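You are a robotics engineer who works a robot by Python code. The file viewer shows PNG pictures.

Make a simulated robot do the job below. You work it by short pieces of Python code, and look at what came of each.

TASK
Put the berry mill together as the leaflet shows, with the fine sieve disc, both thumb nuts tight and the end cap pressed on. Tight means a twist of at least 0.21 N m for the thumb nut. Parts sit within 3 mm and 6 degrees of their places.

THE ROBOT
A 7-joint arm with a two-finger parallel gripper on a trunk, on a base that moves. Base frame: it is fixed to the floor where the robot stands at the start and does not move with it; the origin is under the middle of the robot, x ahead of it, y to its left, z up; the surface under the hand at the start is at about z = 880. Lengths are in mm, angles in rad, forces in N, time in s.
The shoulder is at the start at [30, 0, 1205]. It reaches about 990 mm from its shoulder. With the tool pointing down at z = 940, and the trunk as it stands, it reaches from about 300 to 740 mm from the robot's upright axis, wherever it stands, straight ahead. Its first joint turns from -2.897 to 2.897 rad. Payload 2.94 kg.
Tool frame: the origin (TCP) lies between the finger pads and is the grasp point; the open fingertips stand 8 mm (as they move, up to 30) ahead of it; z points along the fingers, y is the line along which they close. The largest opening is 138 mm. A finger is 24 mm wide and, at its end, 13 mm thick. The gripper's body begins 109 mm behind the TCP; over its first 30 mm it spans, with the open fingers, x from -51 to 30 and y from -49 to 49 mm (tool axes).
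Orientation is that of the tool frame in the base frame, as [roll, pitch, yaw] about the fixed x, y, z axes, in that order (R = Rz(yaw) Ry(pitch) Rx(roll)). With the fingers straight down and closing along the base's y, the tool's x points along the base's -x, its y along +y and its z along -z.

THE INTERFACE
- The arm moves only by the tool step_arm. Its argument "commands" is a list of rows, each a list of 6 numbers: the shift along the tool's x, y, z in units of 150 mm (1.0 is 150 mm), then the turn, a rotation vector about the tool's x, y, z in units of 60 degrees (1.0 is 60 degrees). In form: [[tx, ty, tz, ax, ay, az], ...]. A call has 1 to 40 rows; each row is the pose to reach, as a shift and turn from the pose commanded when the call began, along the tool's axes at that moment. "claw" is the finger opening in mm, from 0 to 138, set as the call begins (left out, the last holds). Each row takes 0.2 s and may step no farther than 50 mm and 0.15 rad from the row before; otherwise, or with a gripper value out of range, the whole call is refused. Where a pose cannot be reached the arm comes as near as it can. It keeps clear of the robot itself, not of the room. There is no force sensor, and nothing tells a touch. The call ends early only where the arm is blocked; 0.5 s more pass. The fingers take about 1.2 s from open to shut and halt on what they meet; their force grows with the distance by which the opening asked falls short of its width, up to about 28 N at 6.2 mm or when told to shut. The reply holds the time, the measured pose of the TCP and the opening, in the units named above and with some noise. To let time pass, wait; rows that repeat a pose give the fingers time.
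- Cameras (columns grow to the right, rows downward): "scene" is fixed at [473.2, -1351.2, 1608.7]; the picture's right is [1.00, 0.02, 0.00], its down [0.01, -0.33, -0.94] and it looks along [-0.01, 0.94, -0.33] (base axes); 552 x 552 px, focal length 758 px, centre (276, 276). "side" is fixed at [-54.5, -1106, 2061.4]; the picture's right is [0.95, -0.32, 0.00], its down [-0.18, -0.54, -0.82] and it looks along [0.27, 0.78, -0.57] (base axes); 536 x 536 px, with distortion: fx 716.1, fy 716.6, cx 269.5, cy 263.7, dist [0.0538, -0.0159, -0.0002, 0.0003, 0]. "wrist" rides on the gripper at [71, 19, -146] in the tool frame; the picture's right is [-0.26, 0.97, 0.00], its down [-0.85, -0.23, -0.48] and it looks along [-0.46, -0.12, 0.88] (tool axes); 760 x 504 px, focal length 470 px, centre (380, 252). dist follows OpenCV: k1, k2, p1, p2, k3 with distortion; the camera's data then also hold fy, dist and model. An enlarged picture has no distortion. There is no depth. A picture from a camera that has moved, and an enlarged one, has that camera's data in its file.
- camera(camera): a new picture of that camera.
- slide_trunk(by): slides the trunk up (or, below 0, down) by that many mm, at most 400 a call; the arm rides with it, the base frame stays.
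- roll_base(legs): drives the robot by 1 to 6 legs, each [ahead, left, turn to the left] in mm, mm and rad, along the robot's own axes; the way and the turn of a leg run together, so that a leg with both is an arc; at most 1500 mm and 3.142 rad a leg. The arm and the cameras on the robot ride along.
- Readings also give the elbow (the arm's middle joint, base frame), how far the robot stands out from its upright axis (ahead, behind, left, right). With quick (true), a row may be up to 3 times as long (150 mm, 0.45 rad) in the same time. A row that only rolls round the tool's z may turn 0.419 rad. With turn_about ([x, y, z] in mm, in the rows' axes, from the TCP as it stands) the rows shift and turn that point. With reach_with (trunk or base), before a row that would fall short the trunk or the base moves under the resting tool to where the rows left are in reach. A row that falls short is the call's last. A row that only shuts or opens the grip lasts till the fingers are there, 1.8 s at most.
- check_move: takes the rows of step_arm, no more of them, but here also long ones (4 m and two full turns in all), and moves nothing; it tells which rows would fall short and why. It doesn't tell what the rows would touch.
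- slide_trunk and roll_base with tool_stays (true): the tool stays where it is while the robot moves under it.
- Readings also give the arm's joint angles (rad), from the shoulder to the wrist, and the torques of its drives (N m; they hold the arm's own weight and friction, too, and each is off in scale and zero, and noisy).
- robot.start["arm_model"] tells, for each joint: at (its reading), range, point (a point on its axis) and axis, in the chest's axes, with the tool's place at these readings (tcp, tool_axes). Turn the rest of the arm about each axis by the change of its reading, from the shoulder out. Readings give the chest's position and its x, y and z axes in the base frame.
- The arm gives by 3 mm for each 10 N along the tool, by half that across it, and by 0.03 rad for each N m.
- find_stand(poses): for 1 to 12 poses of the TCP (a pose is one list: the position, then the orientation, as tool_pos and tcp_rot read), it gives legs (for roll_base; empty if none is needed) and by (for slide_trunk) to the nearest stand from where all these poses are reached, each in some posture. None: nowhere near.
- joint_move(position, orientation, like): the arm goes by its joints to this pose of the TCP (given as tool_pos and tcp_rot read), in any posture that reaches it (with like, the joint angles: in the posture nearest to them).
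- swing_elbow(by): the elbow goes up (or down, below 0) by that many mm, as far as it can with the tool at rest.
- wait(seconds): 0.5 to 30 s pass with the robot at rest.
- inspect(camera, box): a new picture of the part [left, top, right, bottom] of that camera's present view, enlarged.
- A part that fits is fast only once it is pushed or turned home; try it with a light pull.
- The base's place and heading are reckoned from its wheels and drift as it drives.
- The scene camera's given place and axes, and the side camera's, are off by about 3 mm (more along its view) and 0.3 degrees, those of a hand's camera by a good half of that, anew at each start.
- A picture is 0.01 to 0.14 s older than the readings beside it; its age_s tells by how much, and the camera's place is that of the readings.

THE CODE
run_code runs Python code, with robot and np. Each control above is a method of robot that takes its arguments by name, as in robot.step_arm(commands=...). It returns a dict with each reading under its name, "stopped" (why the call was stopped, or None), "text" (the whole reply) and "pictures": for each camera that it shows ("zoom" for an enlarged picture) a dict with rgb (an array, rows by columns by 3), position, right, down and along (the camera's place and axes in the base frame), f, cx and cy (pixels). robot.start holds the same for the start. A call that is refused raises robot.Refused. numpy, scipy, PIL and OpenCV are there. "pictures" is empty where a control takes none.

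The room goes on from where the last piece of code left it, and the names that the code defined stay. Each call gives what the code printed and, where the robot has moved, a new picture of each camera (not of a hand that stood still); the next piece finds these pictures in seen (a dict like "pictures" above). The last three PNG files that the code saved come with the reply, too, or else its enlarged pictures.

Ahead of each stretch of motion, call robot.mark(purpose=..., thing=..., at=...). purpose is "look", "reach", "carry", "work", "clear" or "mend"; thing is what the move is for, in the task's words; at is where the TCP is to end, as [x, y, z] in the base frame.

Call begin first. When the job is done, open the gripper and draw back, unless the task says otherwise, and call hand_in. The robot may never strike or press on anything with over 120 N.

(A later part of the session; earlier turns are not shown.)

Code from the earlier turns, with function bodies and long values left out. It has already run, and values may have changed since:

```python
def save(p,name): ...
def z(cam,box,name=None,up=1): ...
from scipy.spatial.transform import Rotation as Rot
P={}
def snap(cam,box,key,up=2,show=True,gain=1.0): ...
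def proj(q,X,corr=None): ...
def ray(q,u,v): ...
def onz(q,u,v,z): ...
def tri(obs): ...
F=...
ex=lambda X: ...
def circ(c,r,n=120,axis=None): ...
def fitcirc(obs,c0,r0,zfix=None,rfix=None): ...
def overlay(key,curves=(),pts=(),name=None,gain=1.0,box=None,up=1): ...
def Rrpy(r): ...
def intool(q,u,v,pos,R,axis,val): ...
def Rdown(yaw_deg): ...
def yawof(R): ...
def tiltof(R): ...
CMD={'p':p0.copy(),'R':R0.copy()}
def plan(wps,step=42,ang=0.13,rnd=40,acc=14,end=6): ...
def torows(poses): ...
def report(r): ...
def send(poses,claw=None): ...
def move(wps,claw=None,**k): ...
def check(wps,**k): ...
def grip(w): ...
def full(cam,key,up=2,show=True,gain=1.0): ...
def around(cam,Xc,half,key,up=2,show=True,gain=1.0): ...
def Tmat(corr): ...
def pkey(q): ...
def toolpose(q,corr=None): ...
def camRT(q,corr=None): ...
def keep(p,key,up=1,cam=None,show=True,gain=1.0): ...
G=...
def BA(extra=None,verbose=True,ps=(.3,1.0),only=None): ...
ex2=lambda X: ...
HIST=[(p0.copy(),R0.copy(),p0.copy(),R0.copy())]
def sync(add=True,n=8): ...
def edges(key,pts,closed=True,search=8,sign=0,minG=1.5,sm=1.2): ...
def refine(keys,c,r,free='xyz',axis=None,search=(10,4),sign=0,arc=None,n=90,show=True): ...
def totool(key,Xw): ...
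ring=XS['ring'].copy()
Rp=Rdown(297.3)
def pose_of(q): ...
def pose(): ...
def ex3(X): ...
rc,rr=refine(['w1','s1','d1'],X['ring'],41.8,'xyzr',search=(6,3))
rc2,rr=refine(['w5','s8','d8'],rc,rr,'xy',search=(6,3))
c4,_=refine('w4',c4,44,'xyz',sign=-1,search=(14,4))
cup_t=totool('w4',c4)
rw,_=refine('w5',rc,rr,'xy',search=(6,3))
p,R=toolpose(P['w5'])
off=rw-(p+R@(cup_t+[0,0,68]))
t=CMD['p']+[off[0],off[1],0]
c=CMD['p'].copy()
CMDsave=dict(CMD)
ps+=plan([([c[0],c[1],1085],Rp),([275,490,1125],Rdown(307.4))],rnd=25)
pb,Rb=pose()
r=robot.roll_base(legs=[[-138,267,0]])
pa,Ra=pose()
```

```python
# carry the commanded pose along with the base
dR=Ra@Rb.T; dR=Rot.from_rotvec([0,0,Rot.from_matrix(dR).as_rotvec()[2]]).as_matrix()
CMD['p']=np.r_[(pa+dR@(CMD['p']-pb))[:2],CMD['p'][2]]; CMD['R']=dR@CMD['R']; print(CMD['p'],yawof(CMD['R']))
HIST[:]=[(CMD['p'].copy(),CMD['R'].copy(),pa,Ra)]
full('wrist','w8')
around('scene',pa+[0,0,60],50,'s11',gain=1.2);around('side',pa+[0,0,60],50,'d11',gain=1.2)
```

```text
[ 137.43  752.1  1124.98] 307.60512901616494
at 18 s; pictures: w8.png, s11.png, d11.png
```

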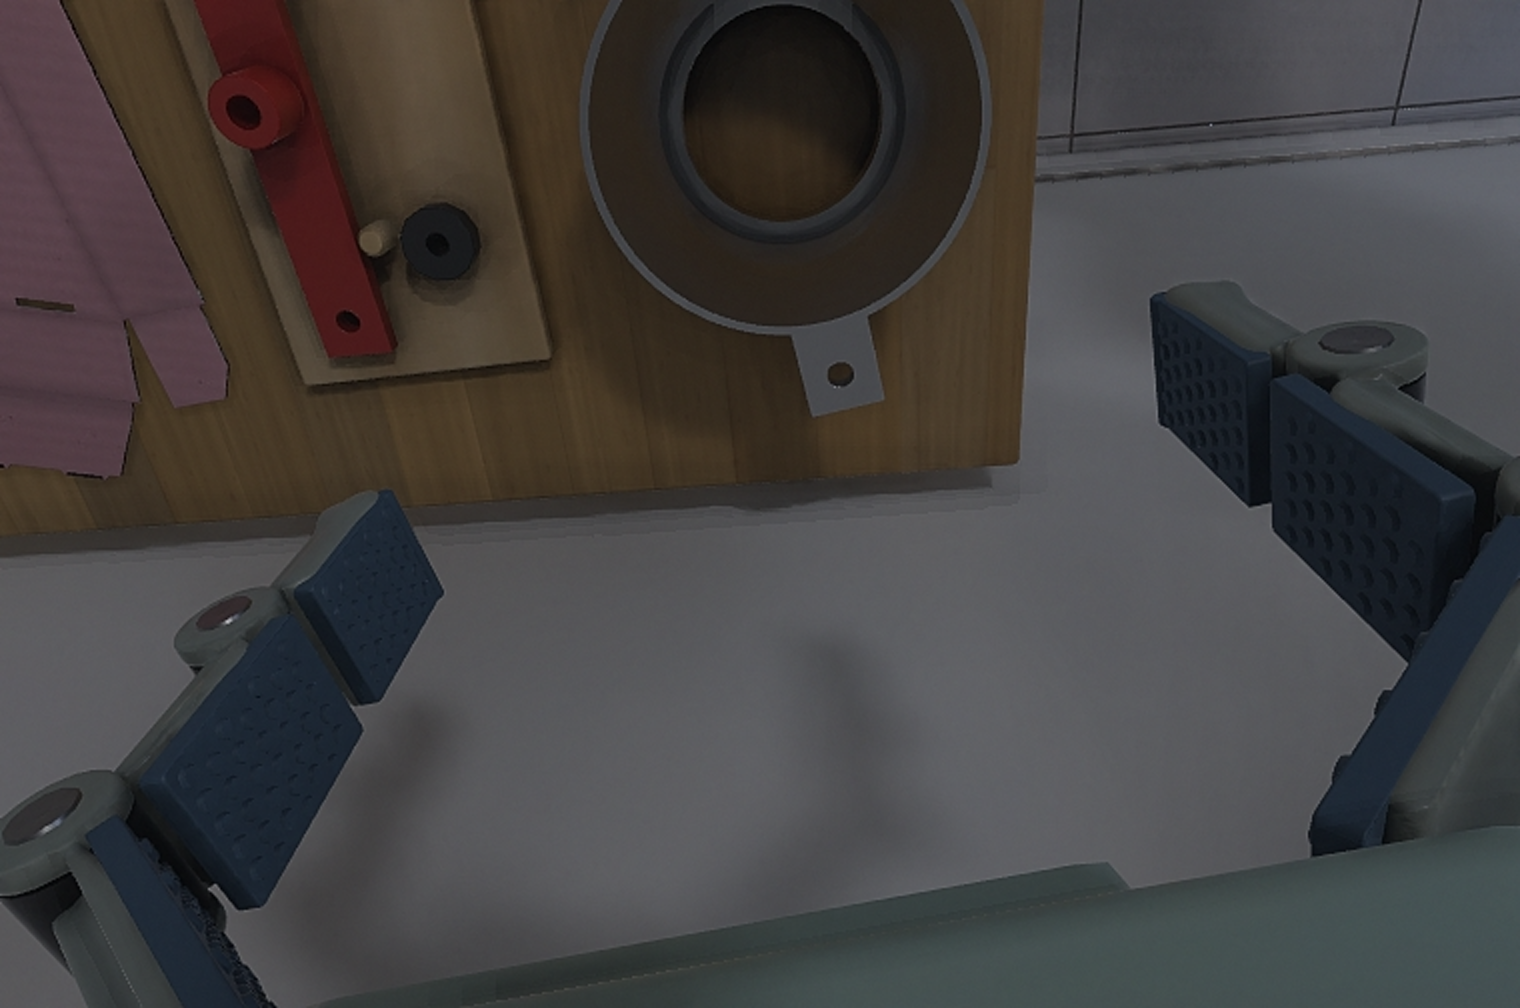

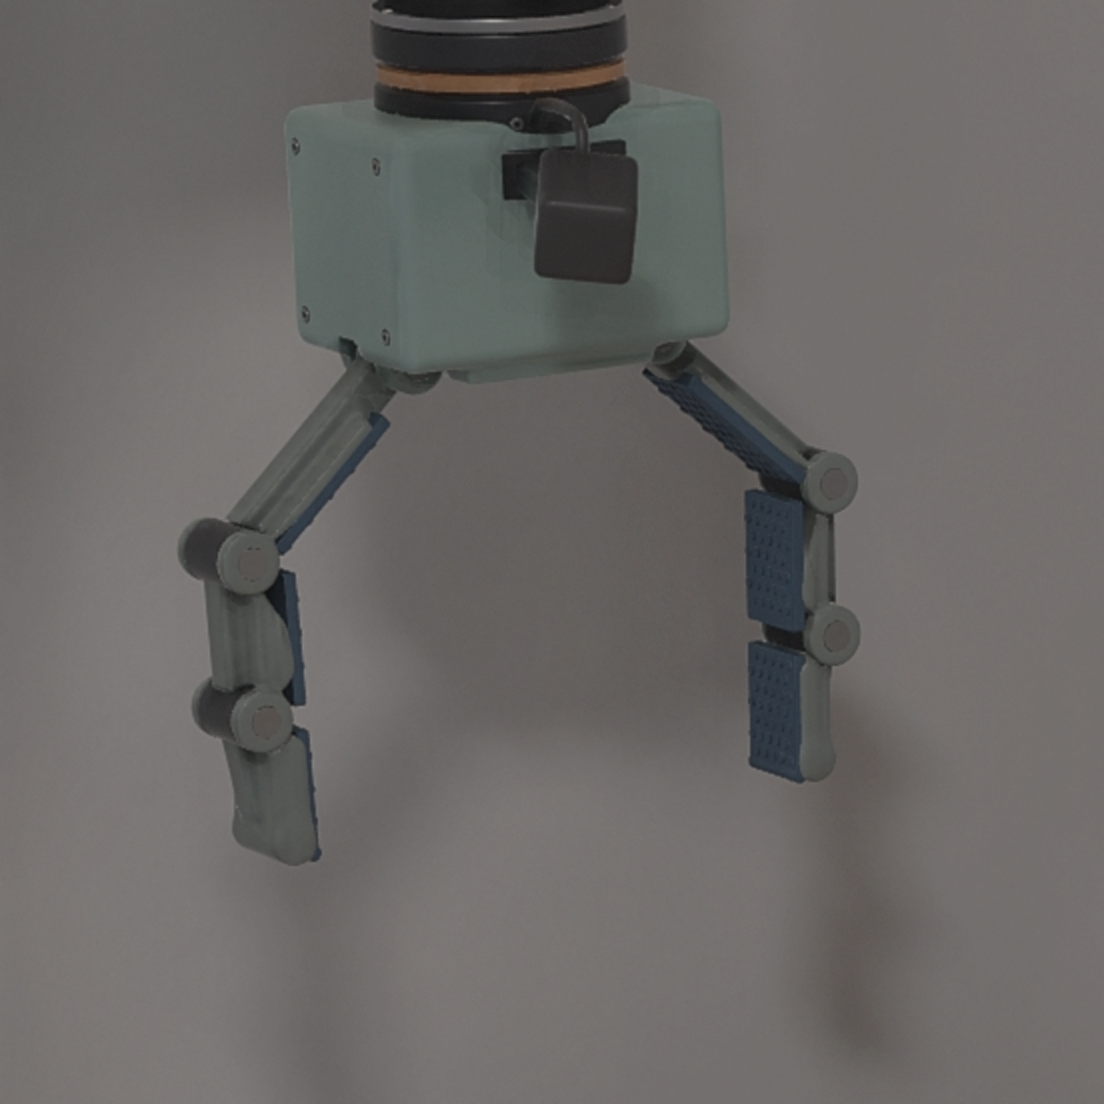

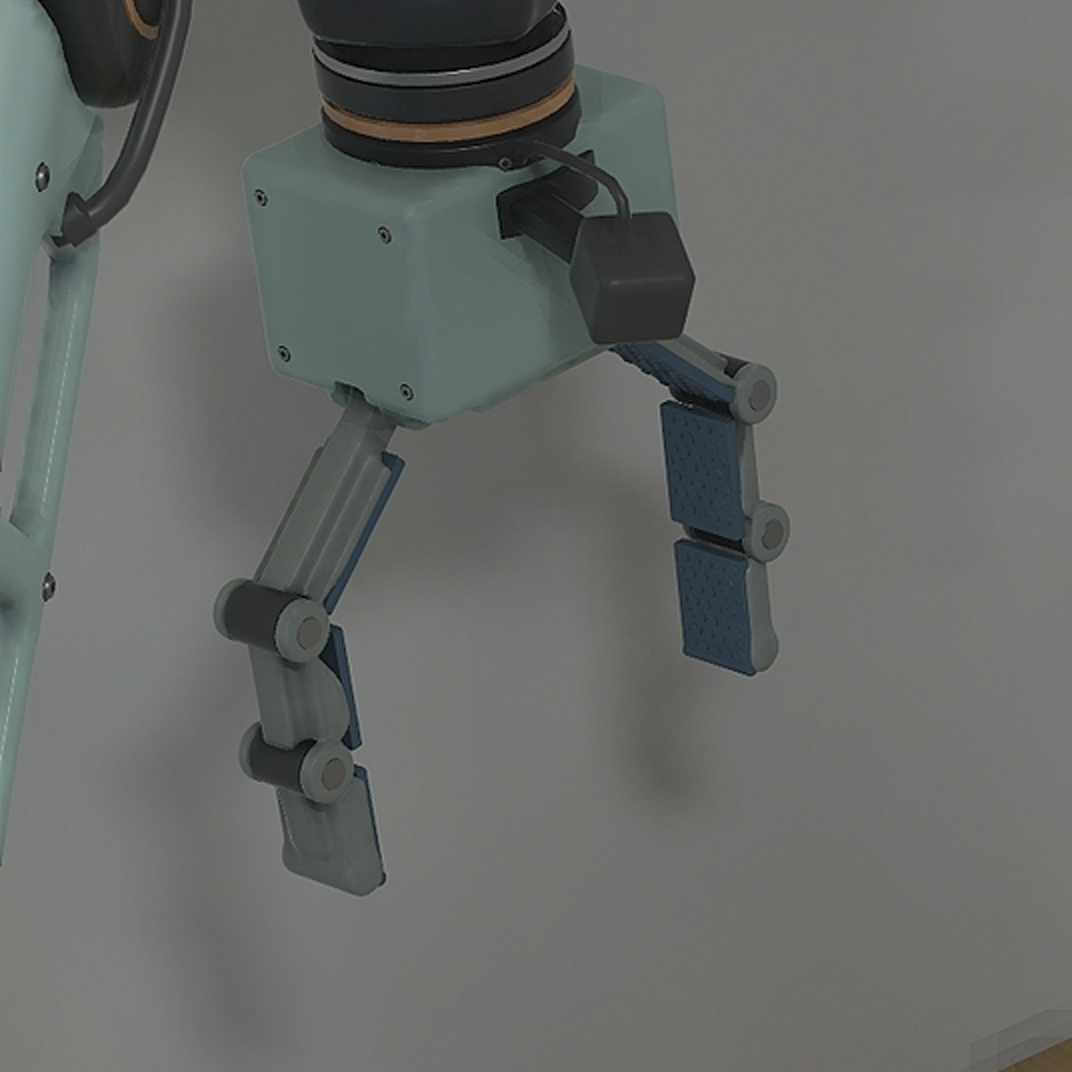

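```python
for n,uv in dict(earF=(840,374),brC=(240,112),nutF=(437,244),brF=(348,320)).items(): F[n].append(('w8',*uv))
G['pTR']=[('s11',295,146),('d11',261,197)];G['pTL']=[('s11',376,166),('d11',384,234),('d9',393,29)];
G['pBR']=[('s11',305,314),('d11',283,354),('d8',291,25),('d9',293,117)];G['pBL']=[('s11',386,337),('d11',406,391),('d8',404,87),('d9',404,180)]
G['oR2']=[('s11',266,721),('d11',334,773),('w8',1356,339),('w7',1356,339),('d10',366,185)]
G['oL2']=[('s11',836,635),('d11',772,534),('w8',225,613)]
G['oL1']=[('s11',834,483),('d11',759,393),('w8',43,816)]
G['otipR']=[('s11',320,857),('d11',385,880),('w8',1151,298)]
G['otipL']=[('s11',799,781),('d11',752,675),('w8',391,490)]
m=np.array([1,-1,1])
def ex4(X):
    o=ex2(X)+[(X['k5R1'][1]+X['k5L1'][1])/1,(X['k5R2'][1]+X['k5L2'][1])/1]
    for a in ['TR','TL','BR','BL']: o+=list((X['p'+a]-m*X['sc'+a])/.2)
    return o
X=BA(ex4,ps=(.5,1),only=['shA','shB','ring','scBL','k5R2','k5L2','earN','earF','brF','brN','brC','cap','oR2','oL2','otipR','otipL'])
hc=(X['earN']+X['earF'])/2; print(hc,np.degrees(np.arctan2(*(X['earN']-X['earF'])[1::-1]))%360,np.linalg.norm(X['earN']-X['earF']))
refine(['w8'],hc,66.4,'xyr',search=(8,3),sign=-1);refine(['w8','w7','d7','s3'],hc,66.4,'xyzr',search=(6,3))
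```

```text
scene [-0.8  -1.47 -0.2  -3.   -0.15  2.3 ]
side [-0.9   1.47  1.6   1.22 -0.09 -1.04]
wrist [-1.74  0.04 -0.12  0.65  0.74  0.21]
T [ 5.11 -5.55 -3.74]
pose [268.88, 511.45, 969.87] [-0.11 -0.05 -0.18  0.68 -0.23  0.23]
pose [145.79, 429.11, 1167.03] [-0.83 -0.14  0.02 -0.49 -0.15  0.01]
pose [273.3, 491.76, 1125.07] [ 0.37 -0.7  -0.42 -0.31 -0.09  0.3 ]
pose [136.09, 753.52, 1123.58] [-0.01  0.01  0.46 -0.38  0.78  0.01]
pose [270.38, 514.17, 990.02] [ 0.51  0.69 -0.03  0.18  0.05 -0.14]
pose [693.49, 55.27, 953.36] [-0.01  0.17  0.04  0.02 -0.01  0.05]
pose [692.66, 56.01, 953.17] [-0.05 -0.15 -0.09 -0.03  0.03 -0.04]
pose [700.22, -2.79, 1010.36] [ 0.07  0.17  0.23  0.12  0.31 -0.31]
shA [ 313.69  430.78 1024.3 ] maxres 1.5
shB [ 236.32  582.04 1024.25] maxres 0.9
earN [194.31 651.74 942.68] maxres 3.1
ring [275.   506.61 899.58] maxres 3.9
brN [355.99 708.39 910.88] maxres 0.2
brC [316.24 785.26 923.17] maxres 2.2
cap [322.92 671.08 899.91] maxres 1.9
earF [ 91.76 787.26 942.62] maxres 0.8
brF [277.14 857.73 895.55] maxres 1.0
scBL [  21.12  -47.65 -120.73] maxres 0.4
k5R2 [13.28 56.32 -9.48] maxres 1.3
k5L2 [ 13.06 -56.54  -9.39] maxres 1.5
oR2 [ 13.32  82.72 -27.22] maxres 1.0
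oL2 [ 13.39 -82.47 -27.53] maxres 0.5
otipR [11.67 69.46  9.64] maxres 0.5
otipL [ 11.76 -70.13   9.93] maxres 1.6
[ 0.27 -0.06 -0.12  0.9   0.16  0.09 -0.03 -0.16  0.01 -0.5   0.27  0.32  0.57 -0.13 -0.22  0.03 -0.01  0.05  0.14 -0.09  0.14  0.01  0.12  0.22  0.1  -0.07
  0.1 ]
[143.03 719.5  942.65] 307.1161366136305 169.95173616446797
refine ['w8'] [142.86 719.88 942.65  66.96] n 57 inl 57 med 0.03
refine ['w8', 'w7', 'd7', 's3'] [143.05 719.91 942.31  66.98] n 267 inl 232 med 0.50
at 18 s; pictures: none, as the robot has not moved
```

```python
def settled(show=True):
    p,R=pose()
    if show: print('   settled',p,'yaw %.2f'%yawof(R),'tilt',tiltof(R),'err',p-CMD['p'],Rot.from_matrix(R@CMD['R'].T).as_rotvec()*1000)
    return p,R
hc=np.array([142.9,719.8,942.6]); Rh=Rdown(307.1)
robot.mark(purpose='reach',thing='hopper',at=[hc[0],hc[1],940])
move([([hc[0],hc[1],1040],Rh),([hc[0],hc[1],962],Rh)],step=35,end=4)
settled()
full('wrist','w9',show=False)
c,r=refine(['w9'],hc,67,'xyz',search=(14,4),sign=-1); print(totool('w9',c))
overlay('w9',[circ(c,67)],[X['earF'],X['earN']],gain=1.3)
```

```text
t 20.0 stop None pos [143.6 718.7 962.6] yaw 307.17 tilt [-2.07 -1.57] w 138.0 | err [ 0.7 -1.1  0.6] [-1.57  2.07  1.28]
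   q [-0.91  0.7   0.21  1.68 -0.2   0.79 -1.  ] tau [ -0.2  -20.47   1.23  -8.11  -0.07  -0.27   0.02] chest [-134.3, 259.0, 1204.0]
   settled [142.66 719.25 961.81] yaw 307.20 tilt [-2.11 -2.12] err [-0.24 -0.55 -0.19] [-2.12  2.11  1.66]
refine ['w9'] [143.28 718.06 942.09  67.  ] n 61 inl 58 med 0.16
[ 1.32  0.18 19.72]
at 20 s; pictures: scene, wrist, side, w9.png
```

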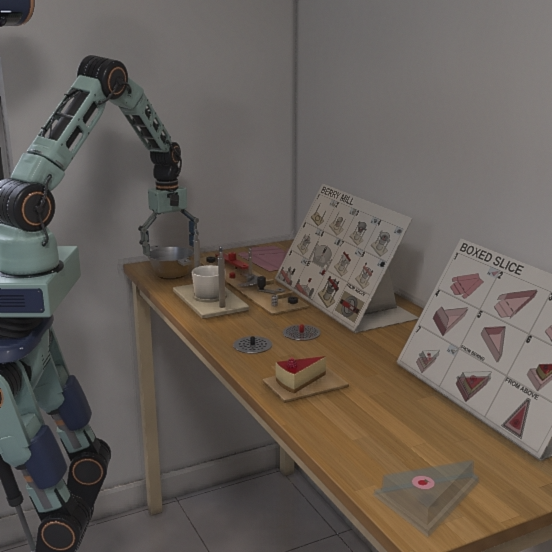

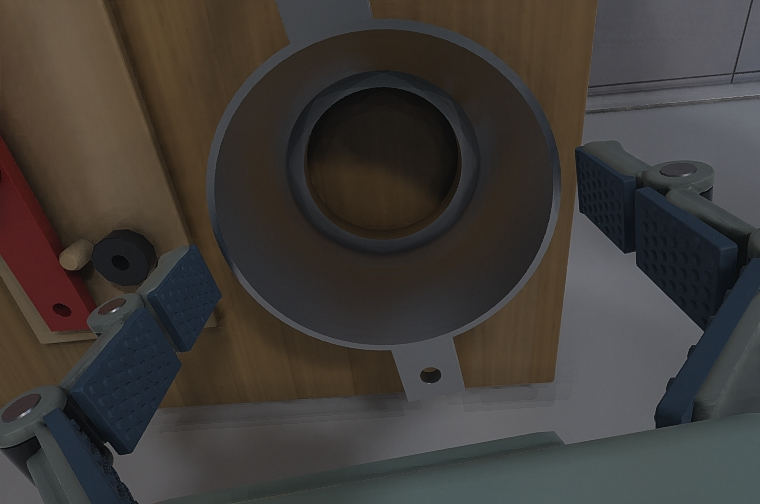

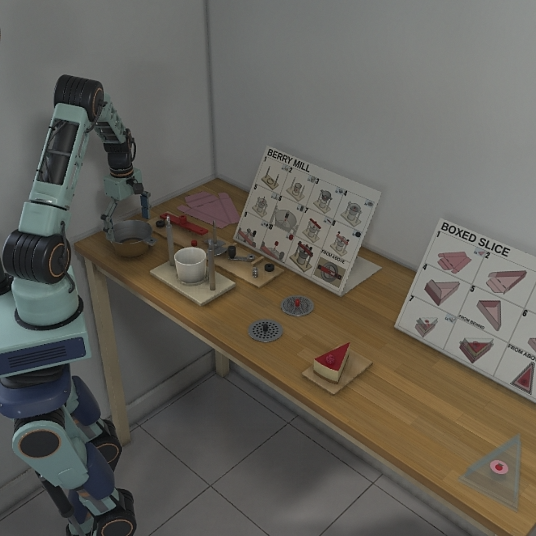

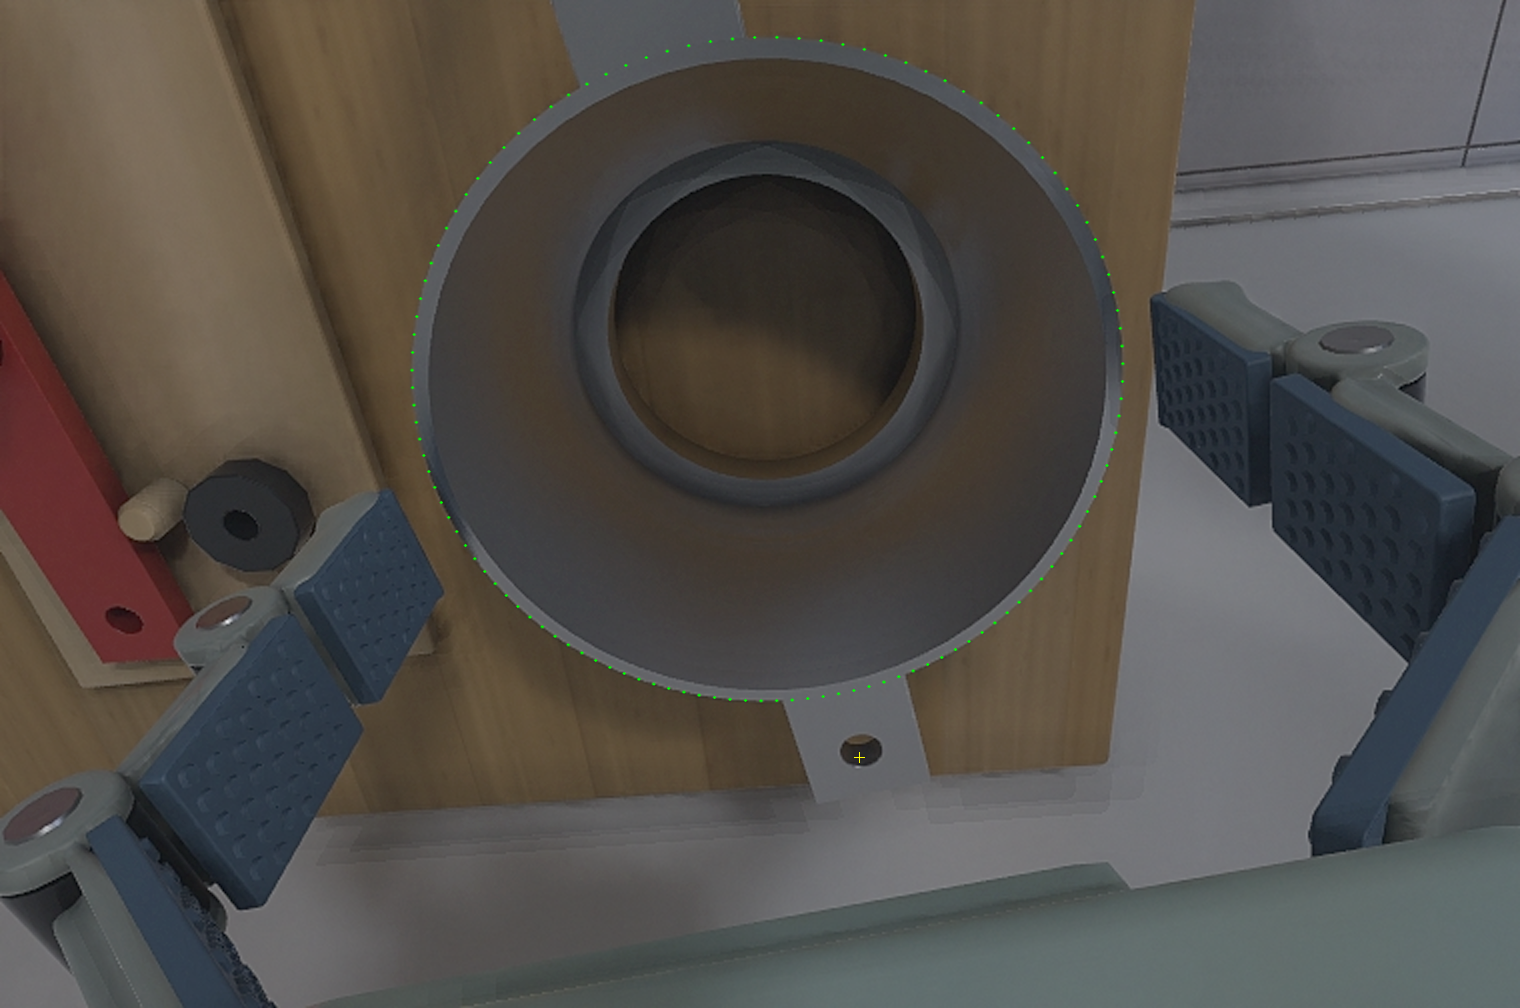

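```python
eF=onz('w9',861,750,c[2]); print('ear hole',refine('w9',eF,4.8,'xyr',search=(5,3),n=40),totool('w9',eF))
t=CMD['p']+Rh@[1.2,0,0]
move([([t[0],t[1],940],Rh)],step=9,end=4)
settled()
grip(0); settled()
full('wrist','w10',show=False)
c,r=refine(['w10'],c,67,'xyz',search=(14,4),sign=-1); print(totool('w10',c))
overlay('w10',[circ(c,67)],[eF],gain=1.3)
around('scene',c,45,'s12',gain=1.2);around('side',c,45,'d12',gain=1.2)
```

```text
refine ['w9'] [ 92.04 785.68 942.09   4.88] n 40 inl 40 med 0.24
ear hole (array([ 92.04, 785.68, 942.09]), np.float64(4.884191310319138)) [-83.29   0.09  19.69]
t 20.9 stop None pos [143.9 719.1 938.8] yaw 307.17 tilt [-2.07 -1.57] w 138.0 | err [ 0.28  0.26 -1.2 ] [-1.57  2.07  1.28]
   q [-0.92  0.74  0.21  1.69 -0.21  0.74 -0.99] tau [  0.17 -20.67   1.84  -7.25  -0.06  -0.13  -0.03] chest [-134.2, 259.1, 1204.0]
   settled [143.25 720.42 939.4 ] yaw 307.17 tilt [ 0.99 -1.11] err [-0.37  1.57 -0.6 ] [-1.11 -0.99  1.17]
t 21.8 stop None pos [142.3 719.  940.4] yaw 307.17 tilt [-0.47 -0.36] w 133.2 | err [-1.32  0.16  0.4 ] [-0.36  0.47  1.28]
   q [-0.92  0.73  0.21  1.69 -0.21  0.74 -0.99] tau [  0.09 -20.76   1.31  -7.36  -0.02  -0.33   0.  ] chest [-134.3, 258.9, 1204.0]
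   settled [143.3  720.29 939.92] yaw 307.16 tilt [ 1.31 -0.59] err [-0.32  1.45 -0.08] [-0.59 -1.31  1.06]
refine ['w10'] [143.69 719.99 942.4   67.  ] n 64 inl 62 med 0.14
[ 0.48 -0.13 -2.47]
at 22 s; pictures: scene, wrist, side, w10.png, s12.png, d12.png
```

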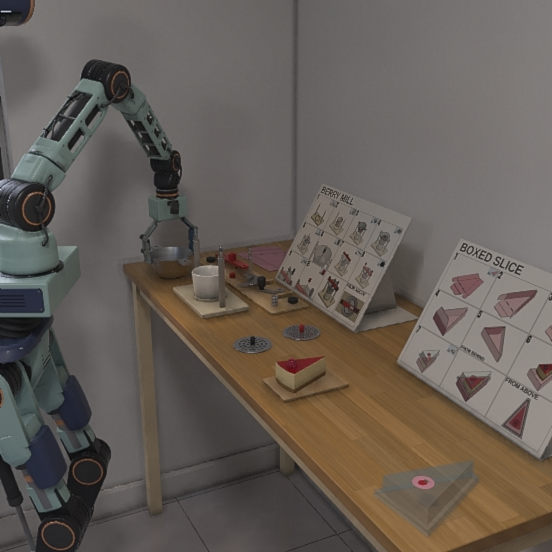

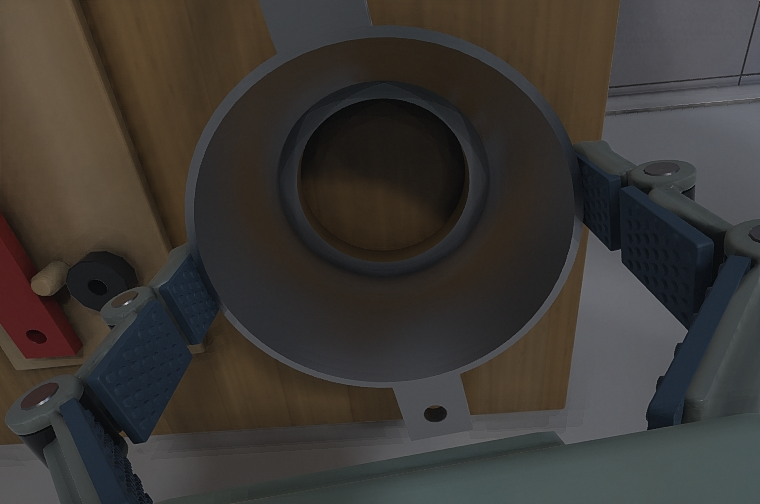

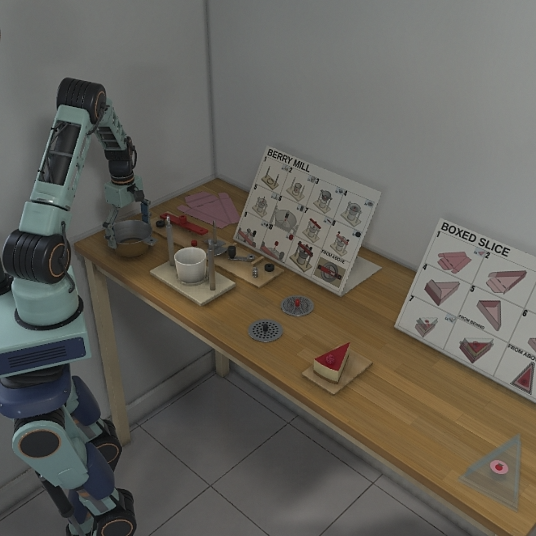

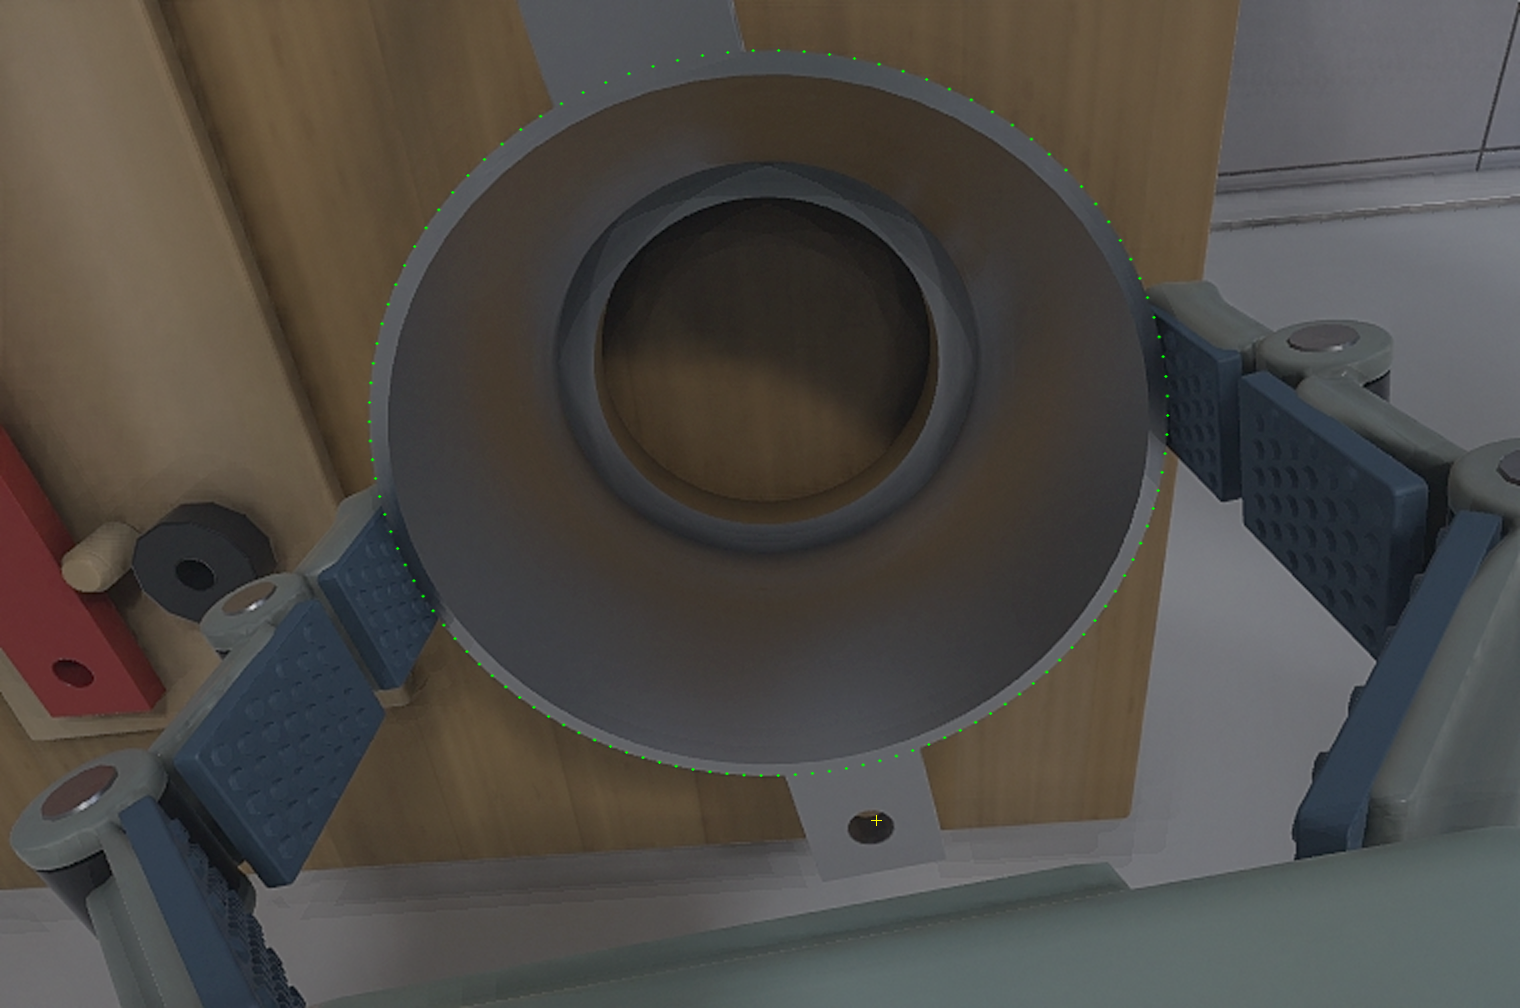

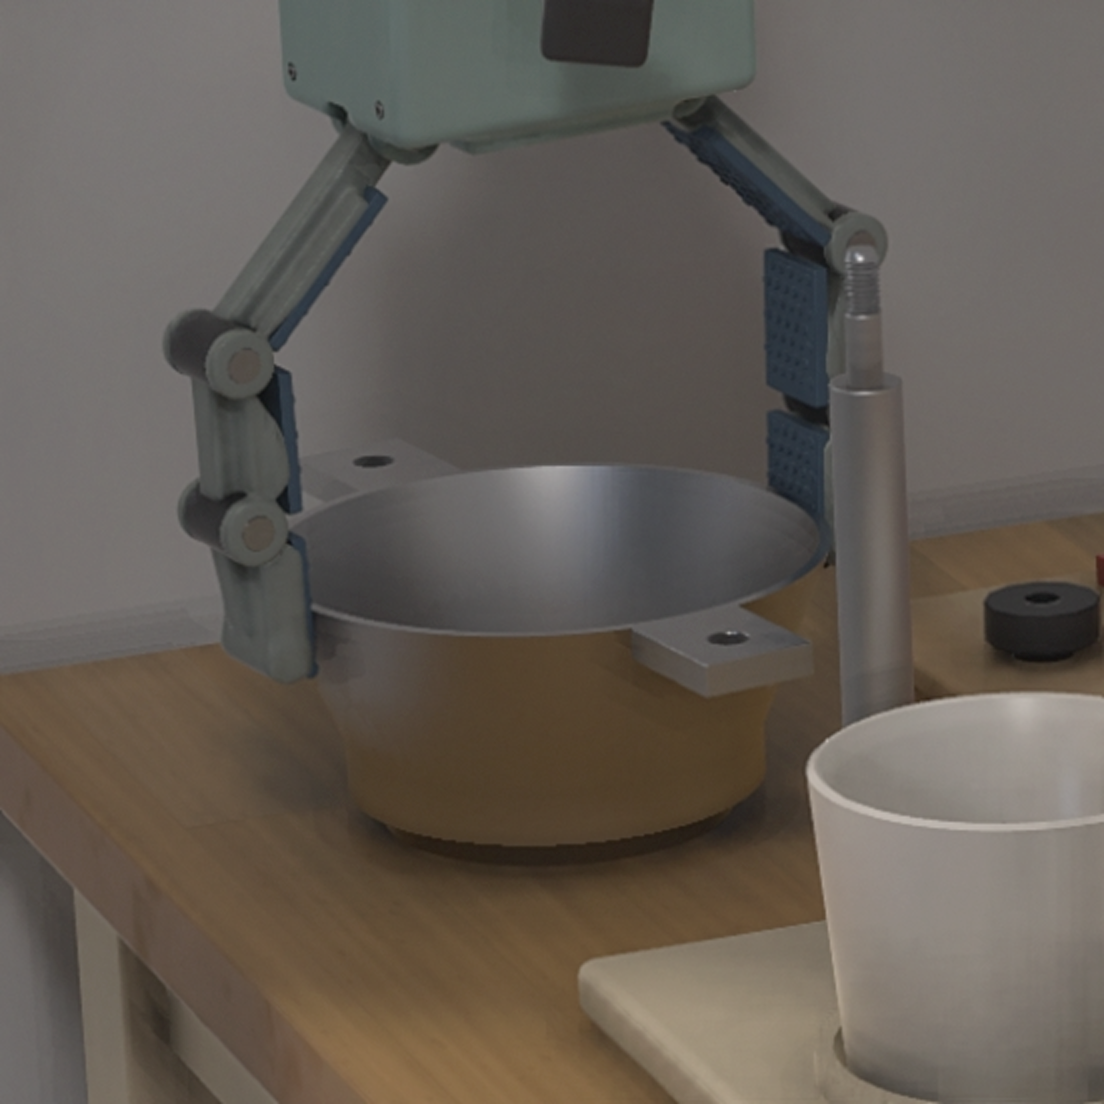

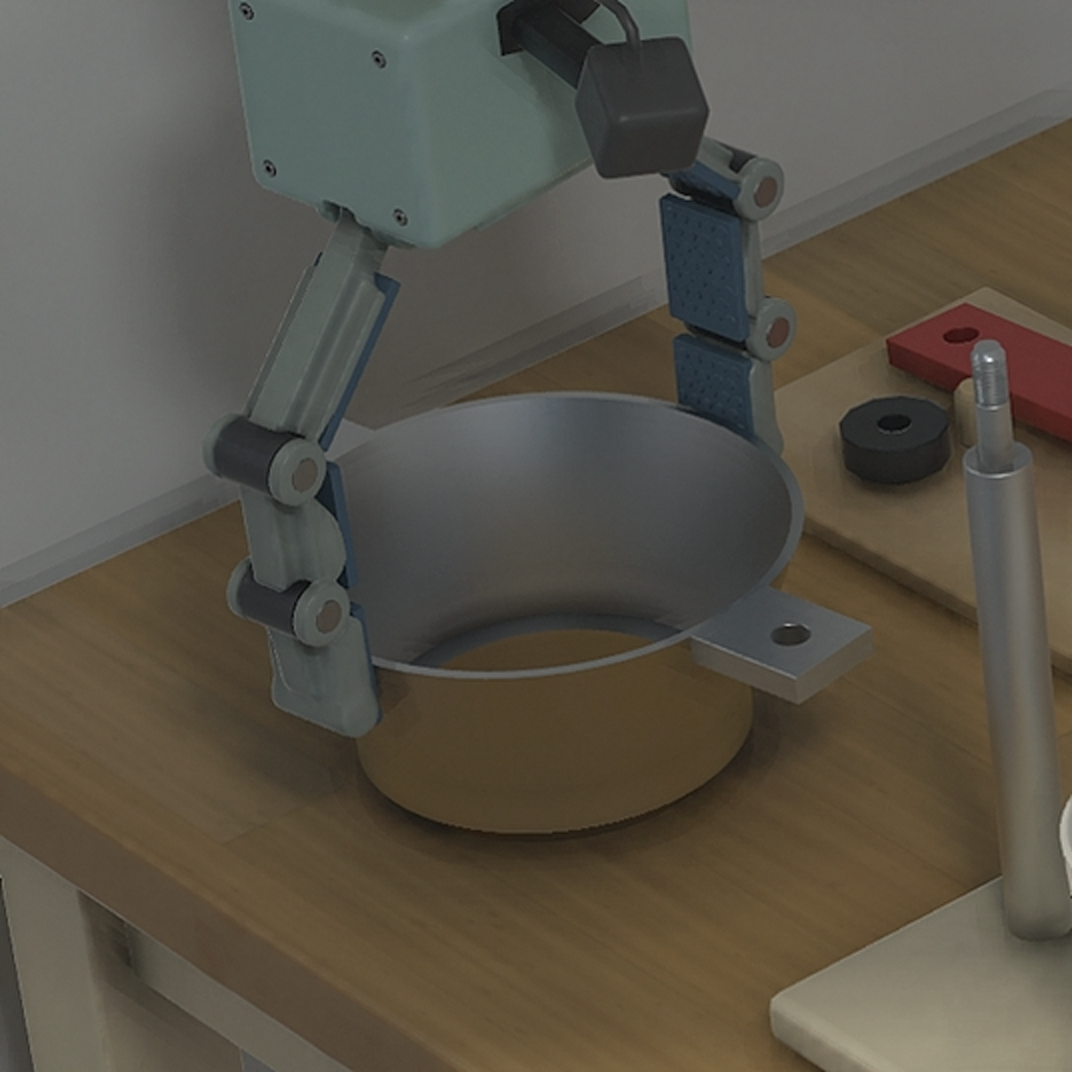

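```python
eF,_=refine('w10',onz('w10',871,827,c[2]),4.88,'xy',search=(5,3),n=40); hop_c=totool('w10',c); hop_e=totool('w10',eF); print(hop_c,hop_e)
dyaw=np.degrees(np.arctan2(*(hop_c-hop_e)[1::-1]))  # ear line in tool frame (about tool z = down)
mid=(X['shA']+X['shB'])/2; lineyaw=np.degrees(np.arctan2(*(X['shA']-X['shB'])[1::-1]))%360
Rm=Rdown(lineyaw+dyaw); t=mid-Rm@hop_c; print(mid,lineyaw,dyaw,t)
robot.mark(purpose='carry',thing='hopper',at=[t[0],t[1],1030])
c0=CMD['p'].copy()
move([([c0[0],c0[1],1138],Rh),([t[0],t[1],1138],Rm),([t[0],t[1],1066],Rm,22)],step=36,rnd=45,end=4,acc=10)
settled()
full('wrist','w11',gain=1.2)
around('scene',[*mid[:2],1050],42,'s13',gain=1.2);around('side',[*mid[:2],1050],42,'d13',gain=1.2)
```

```text
refine ['w10'] [ 92.45 787.65 942.4    4.88] n 40 inl 40 med 0.06
[ 0.48 -0.13 -2.47] [-84.4   -0.16  -2.58]
[ 275.    506.41 1024.28] 297.090264258139 0.021825861870204282 [ 274.67  506.78 1021.8 ]
t 25.7 stop None pos [ 276.2  504.1 1065.3] yaw 297.15 tilt [ 3.7  -3.72] w 133.2 | err [ 1.53 -2.68 -0.7 ] [-3.72 -3.7   0.61]
   q [-0.47  0.36  0.12  1.89 -0.06  0.89 -1.42] tau [ -0.66 -16.91   0.66  -8.87   0.04  -0.23   0.07] chest [-134.2, 259.0, 1204.1]
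   settled [ 275.06  505.1  1063.38] yaw 297.22 tilt [ 3.51 -0.9 ] err [ 0.39 -1.68 -2.62] [-0.91 -3.51  1.94]
at 26 s; pictures: scene, wrist, side, w11.png, s13.png, d13.png
```

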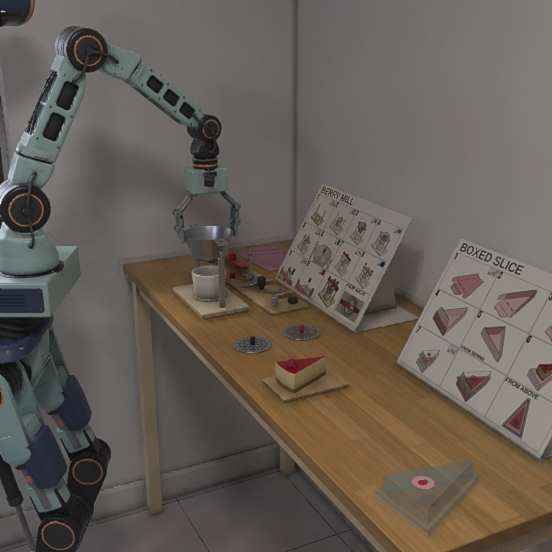

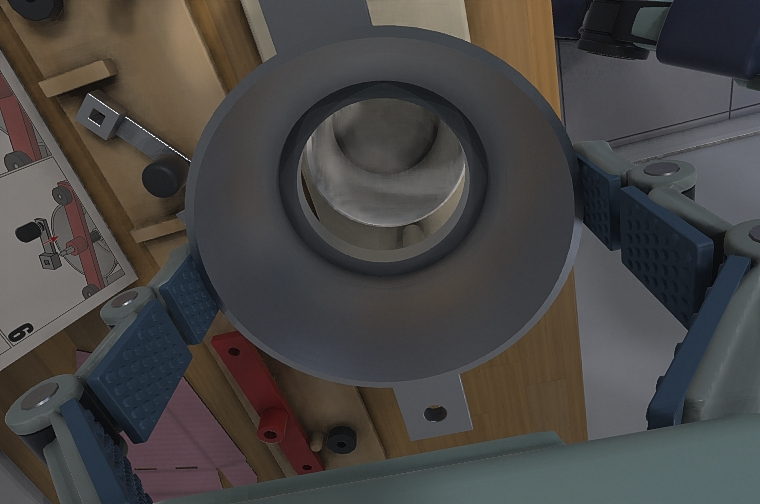

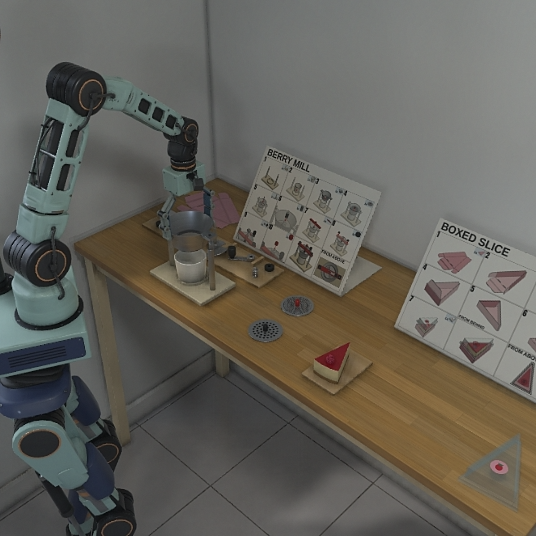

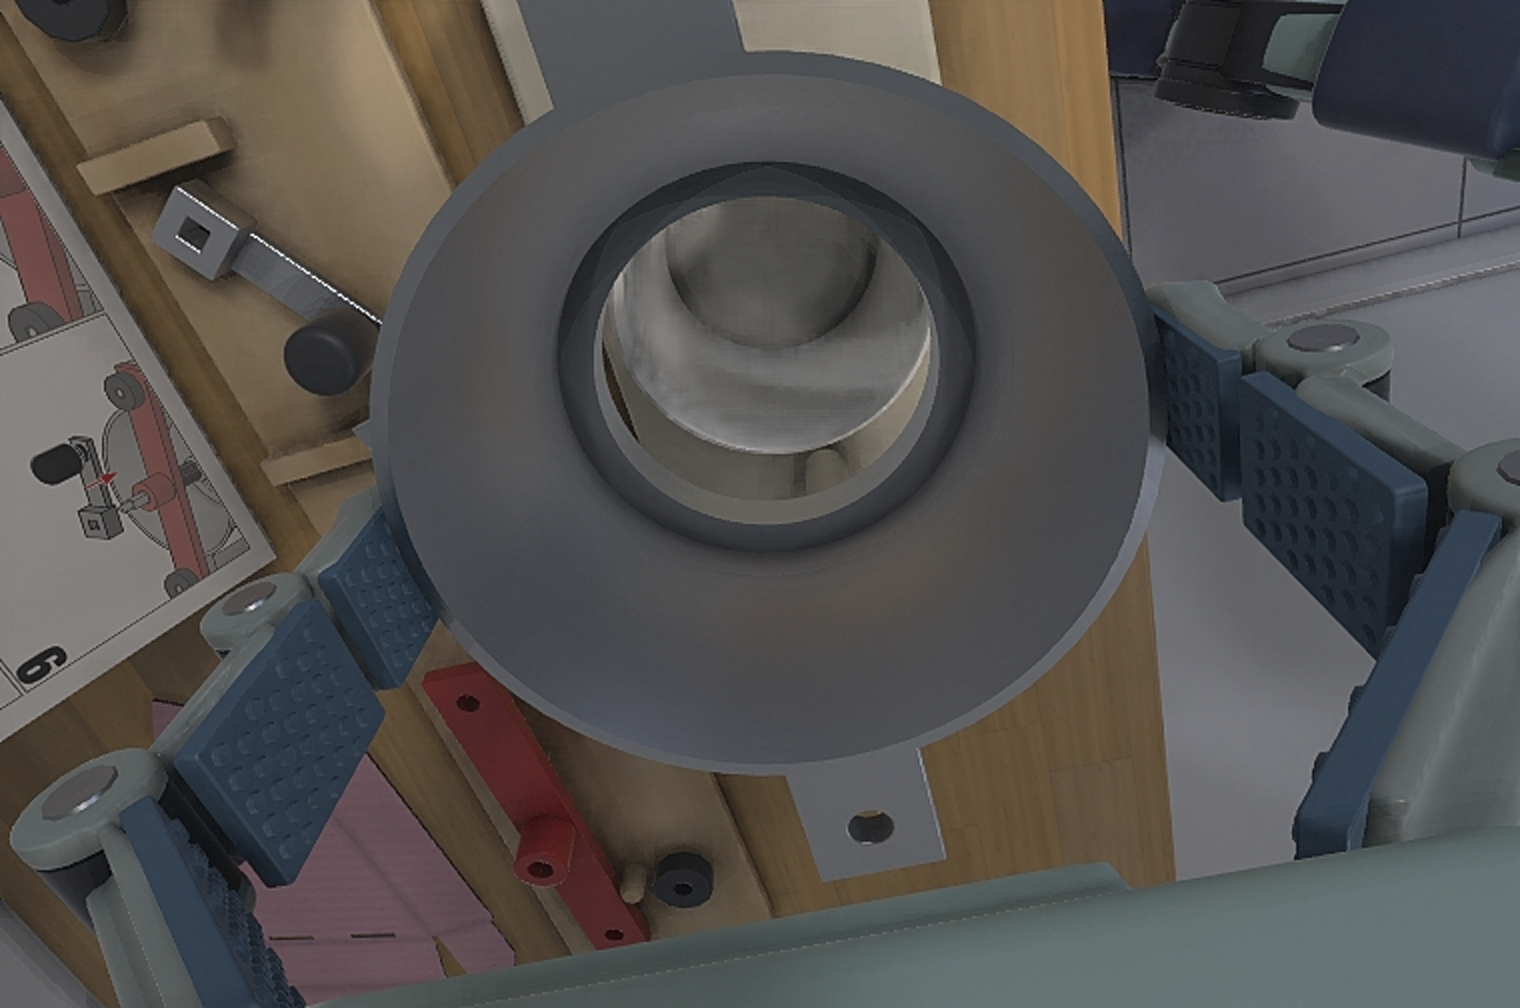

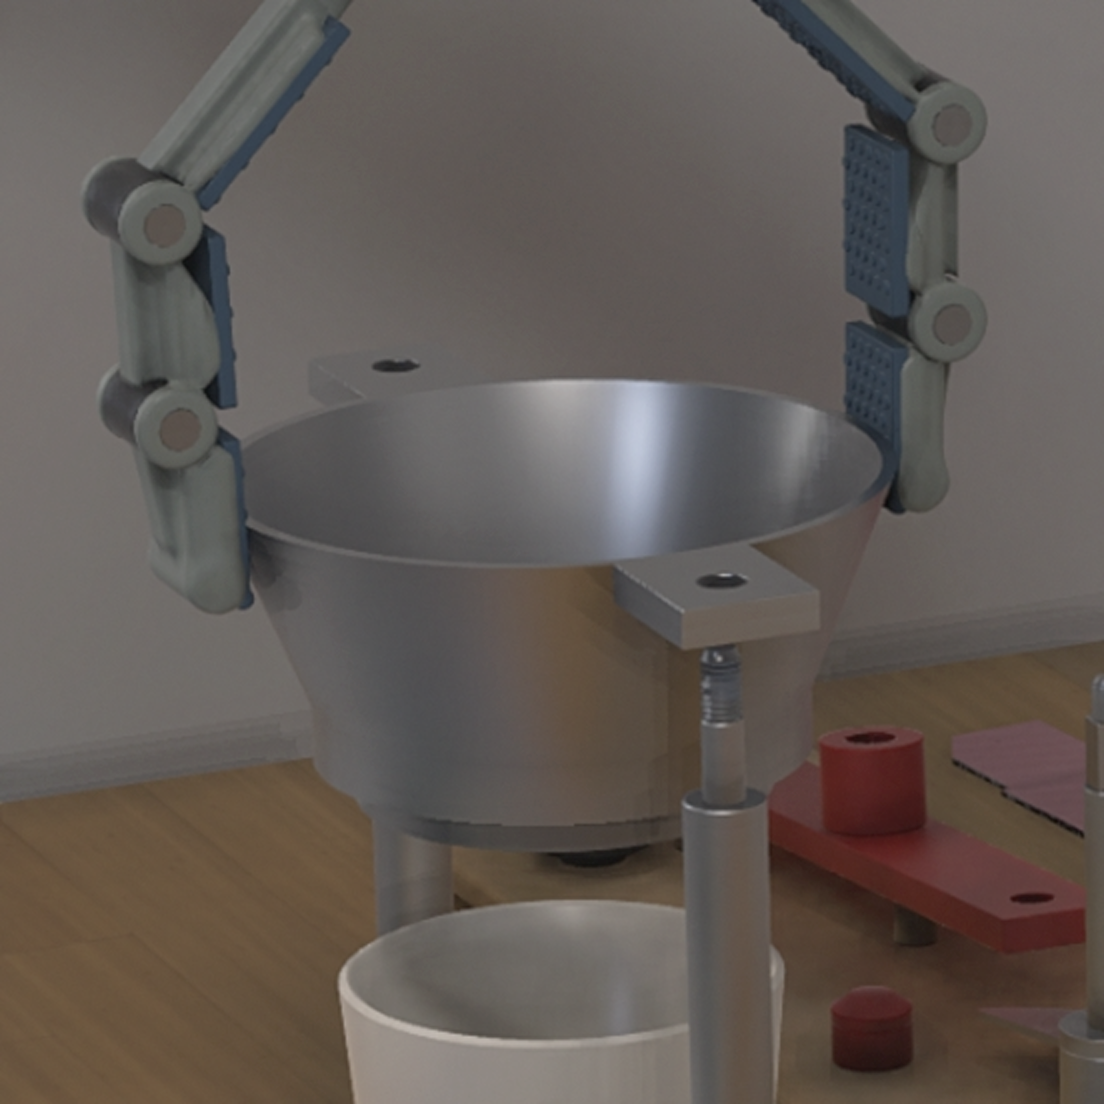

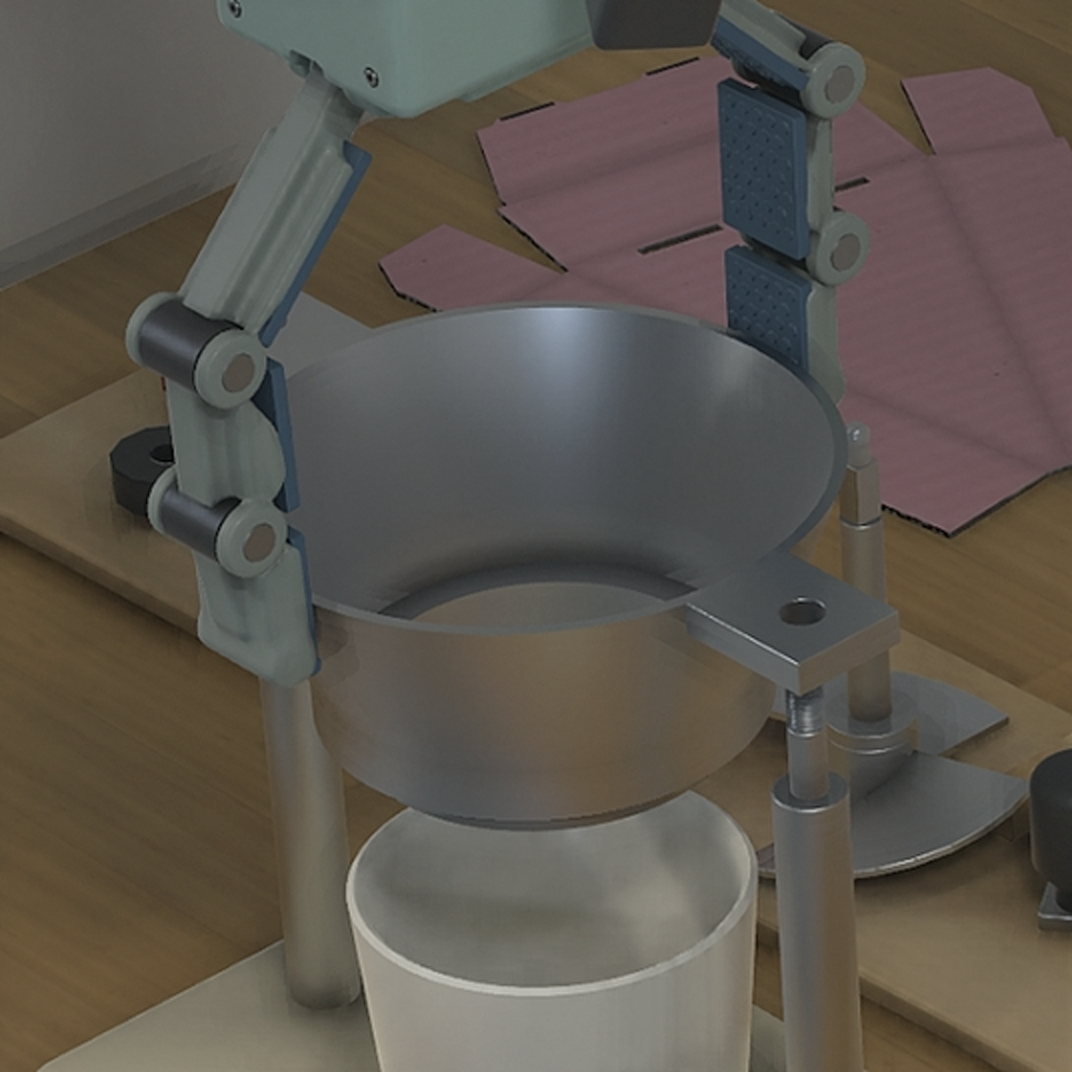

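```python
for n,uv in dict(crankH=(193,235),brN=(468,702),brC=(540,868),brF=(614,934),nutF=(683,888)).items(): F[n].append(('w11',*uv))
for n,uv in dict(brF=(72,673),nutF=(196,574)).items(): F[n].append(('w10',*uv))
F['shA']+=[('s13',725.5,803),('d13',811,791)]
G['hN']=[('s13',721,580),('d13',802,611),('s12',728,638),('d12',790,634)]
G['hF']=[('s13',395,365),('w11',871,827),('s12',372,461),('w10',871,827)]
G['hR2']=[('s13',180,429),('d13',258,542),('w11',1323,337),('s12',258,534),('d12',329,615)]
G['hL2']=[('s13',952,323),('d13',845,250),('w11',249,601),('d12',777,331)]
G['hL1']=[('s13',951,124),('d13',839,82),('w11',80,792),('d12',765,190)]
G['pBR']+=[('d13',235,7),('d12',269,168),('s12',291,71)];G['pBL']+=[('d13',371,76),('d12',400,217),('s12',379,109)]
X=BA(lambda X:ex4(X)+[(np.linalg.norm(X['hN']-X['hF'])-170)/.2,(np.linalg.norm(X['shA']-X['shB'])-170)/.2],ps=(.7,1.5),only=['shA','shB','hN','hF','hR2','hL2'])
p,R=toolpose(P['w11']); print(p,yawof(R),tiltof(R))
hN,hF=p+R@X['hN'],p+R@X['hF']; print(hN,hF,X['tipA']-hN,X['tipB']-hF)
```

```text
scene [-0.98 -1.56 -0.76 -3.17 -0.01  2.11]
side [-0.7   1.65  1.36  1.22 -0.18 -1.26]
wrist [-1.65  0.03 -0.06  0.42  0.6   0.36]
T [ 5.13 -6.21 -5.3 ]
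pose [268.88, 511.45, 969.87] [-0.1  -0.12 -0.31  1.09 -0.3   0.4 ]
pose [145.79, 429.11, 1167.03] [-1.02 -0.12 -0.07 -0.46  0.02  0.37]
pose [273.3, 491.76, 1125.07] [ 0.52 -0.72 -0.6  -0.42 -0.17  0.76]
pose [136.09, 753.52, 1123.58] [ 0.37 -0.27  0.26 -0.73  0.69 -0.33]
pose [143.3, 720.29, 939.92] [-0.45 -0.66 -0.15  0.02  0.73 -0.34]
pose [270.38, 514.17, 990.02] [ 0.61  0.87 -0.32  0.22 -0.07 -0.24]
pose [693.49, 55.27, 953.36] [-0.03  0.2   0.03  0.03 -0.01  0.07]
pose [692.66, 56.01, 953.17] [-0.07 -0.17 -0.11 -0.04  0.05 -0.05]
pose [700.22, -2.79, 1010.36] [ 0.1   0.11  0.25  0.21  0.56 -0.66]
pose [275.06, 505.1, 1063.38] [ 0.07  1.13  1.36  0.49 -0.35  0.14]
shA [ 313.74  430.12 1023.74] maxres 2.3
shB [ 236.45  581.57 1023.76] maxres 0.5
ring [275.06 506.05 899.22] maxres 4.0
hN [85.32  0.03 -2.2 ] maxres 0.6
hF [-84.71  -0.07  -2.1 ] maxres 0.9
hR2 [ 13.15  80.14 -24.16] maxres 1.0
hL2 [ 12.78 -80.35 -24.21] maxres 0.7
[-0.11 -0.01  0.16  0.88  0.19  0.12  0.08 -0.18  0.1  -0.51  0.28  0.17  0.37 -0.03 -0.13  0.01  0.02  0.07  0.08 -0.06  0.13  0.04  0.06  0.16  0.02 -0.05
  0.07  0.1   0.19]
[ 275.12  506.23 1064.74] 297.23101756123106 [ 3.86 -0.41]
[ 314.12  430.36 1067.13] [ 236.42  581.58 1066.66] [ -0.42  -0.5  -12.9 ] [ -0.02  -0.04 -12.43]
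at 26 s; pictures: none, as the robot has not moved
```

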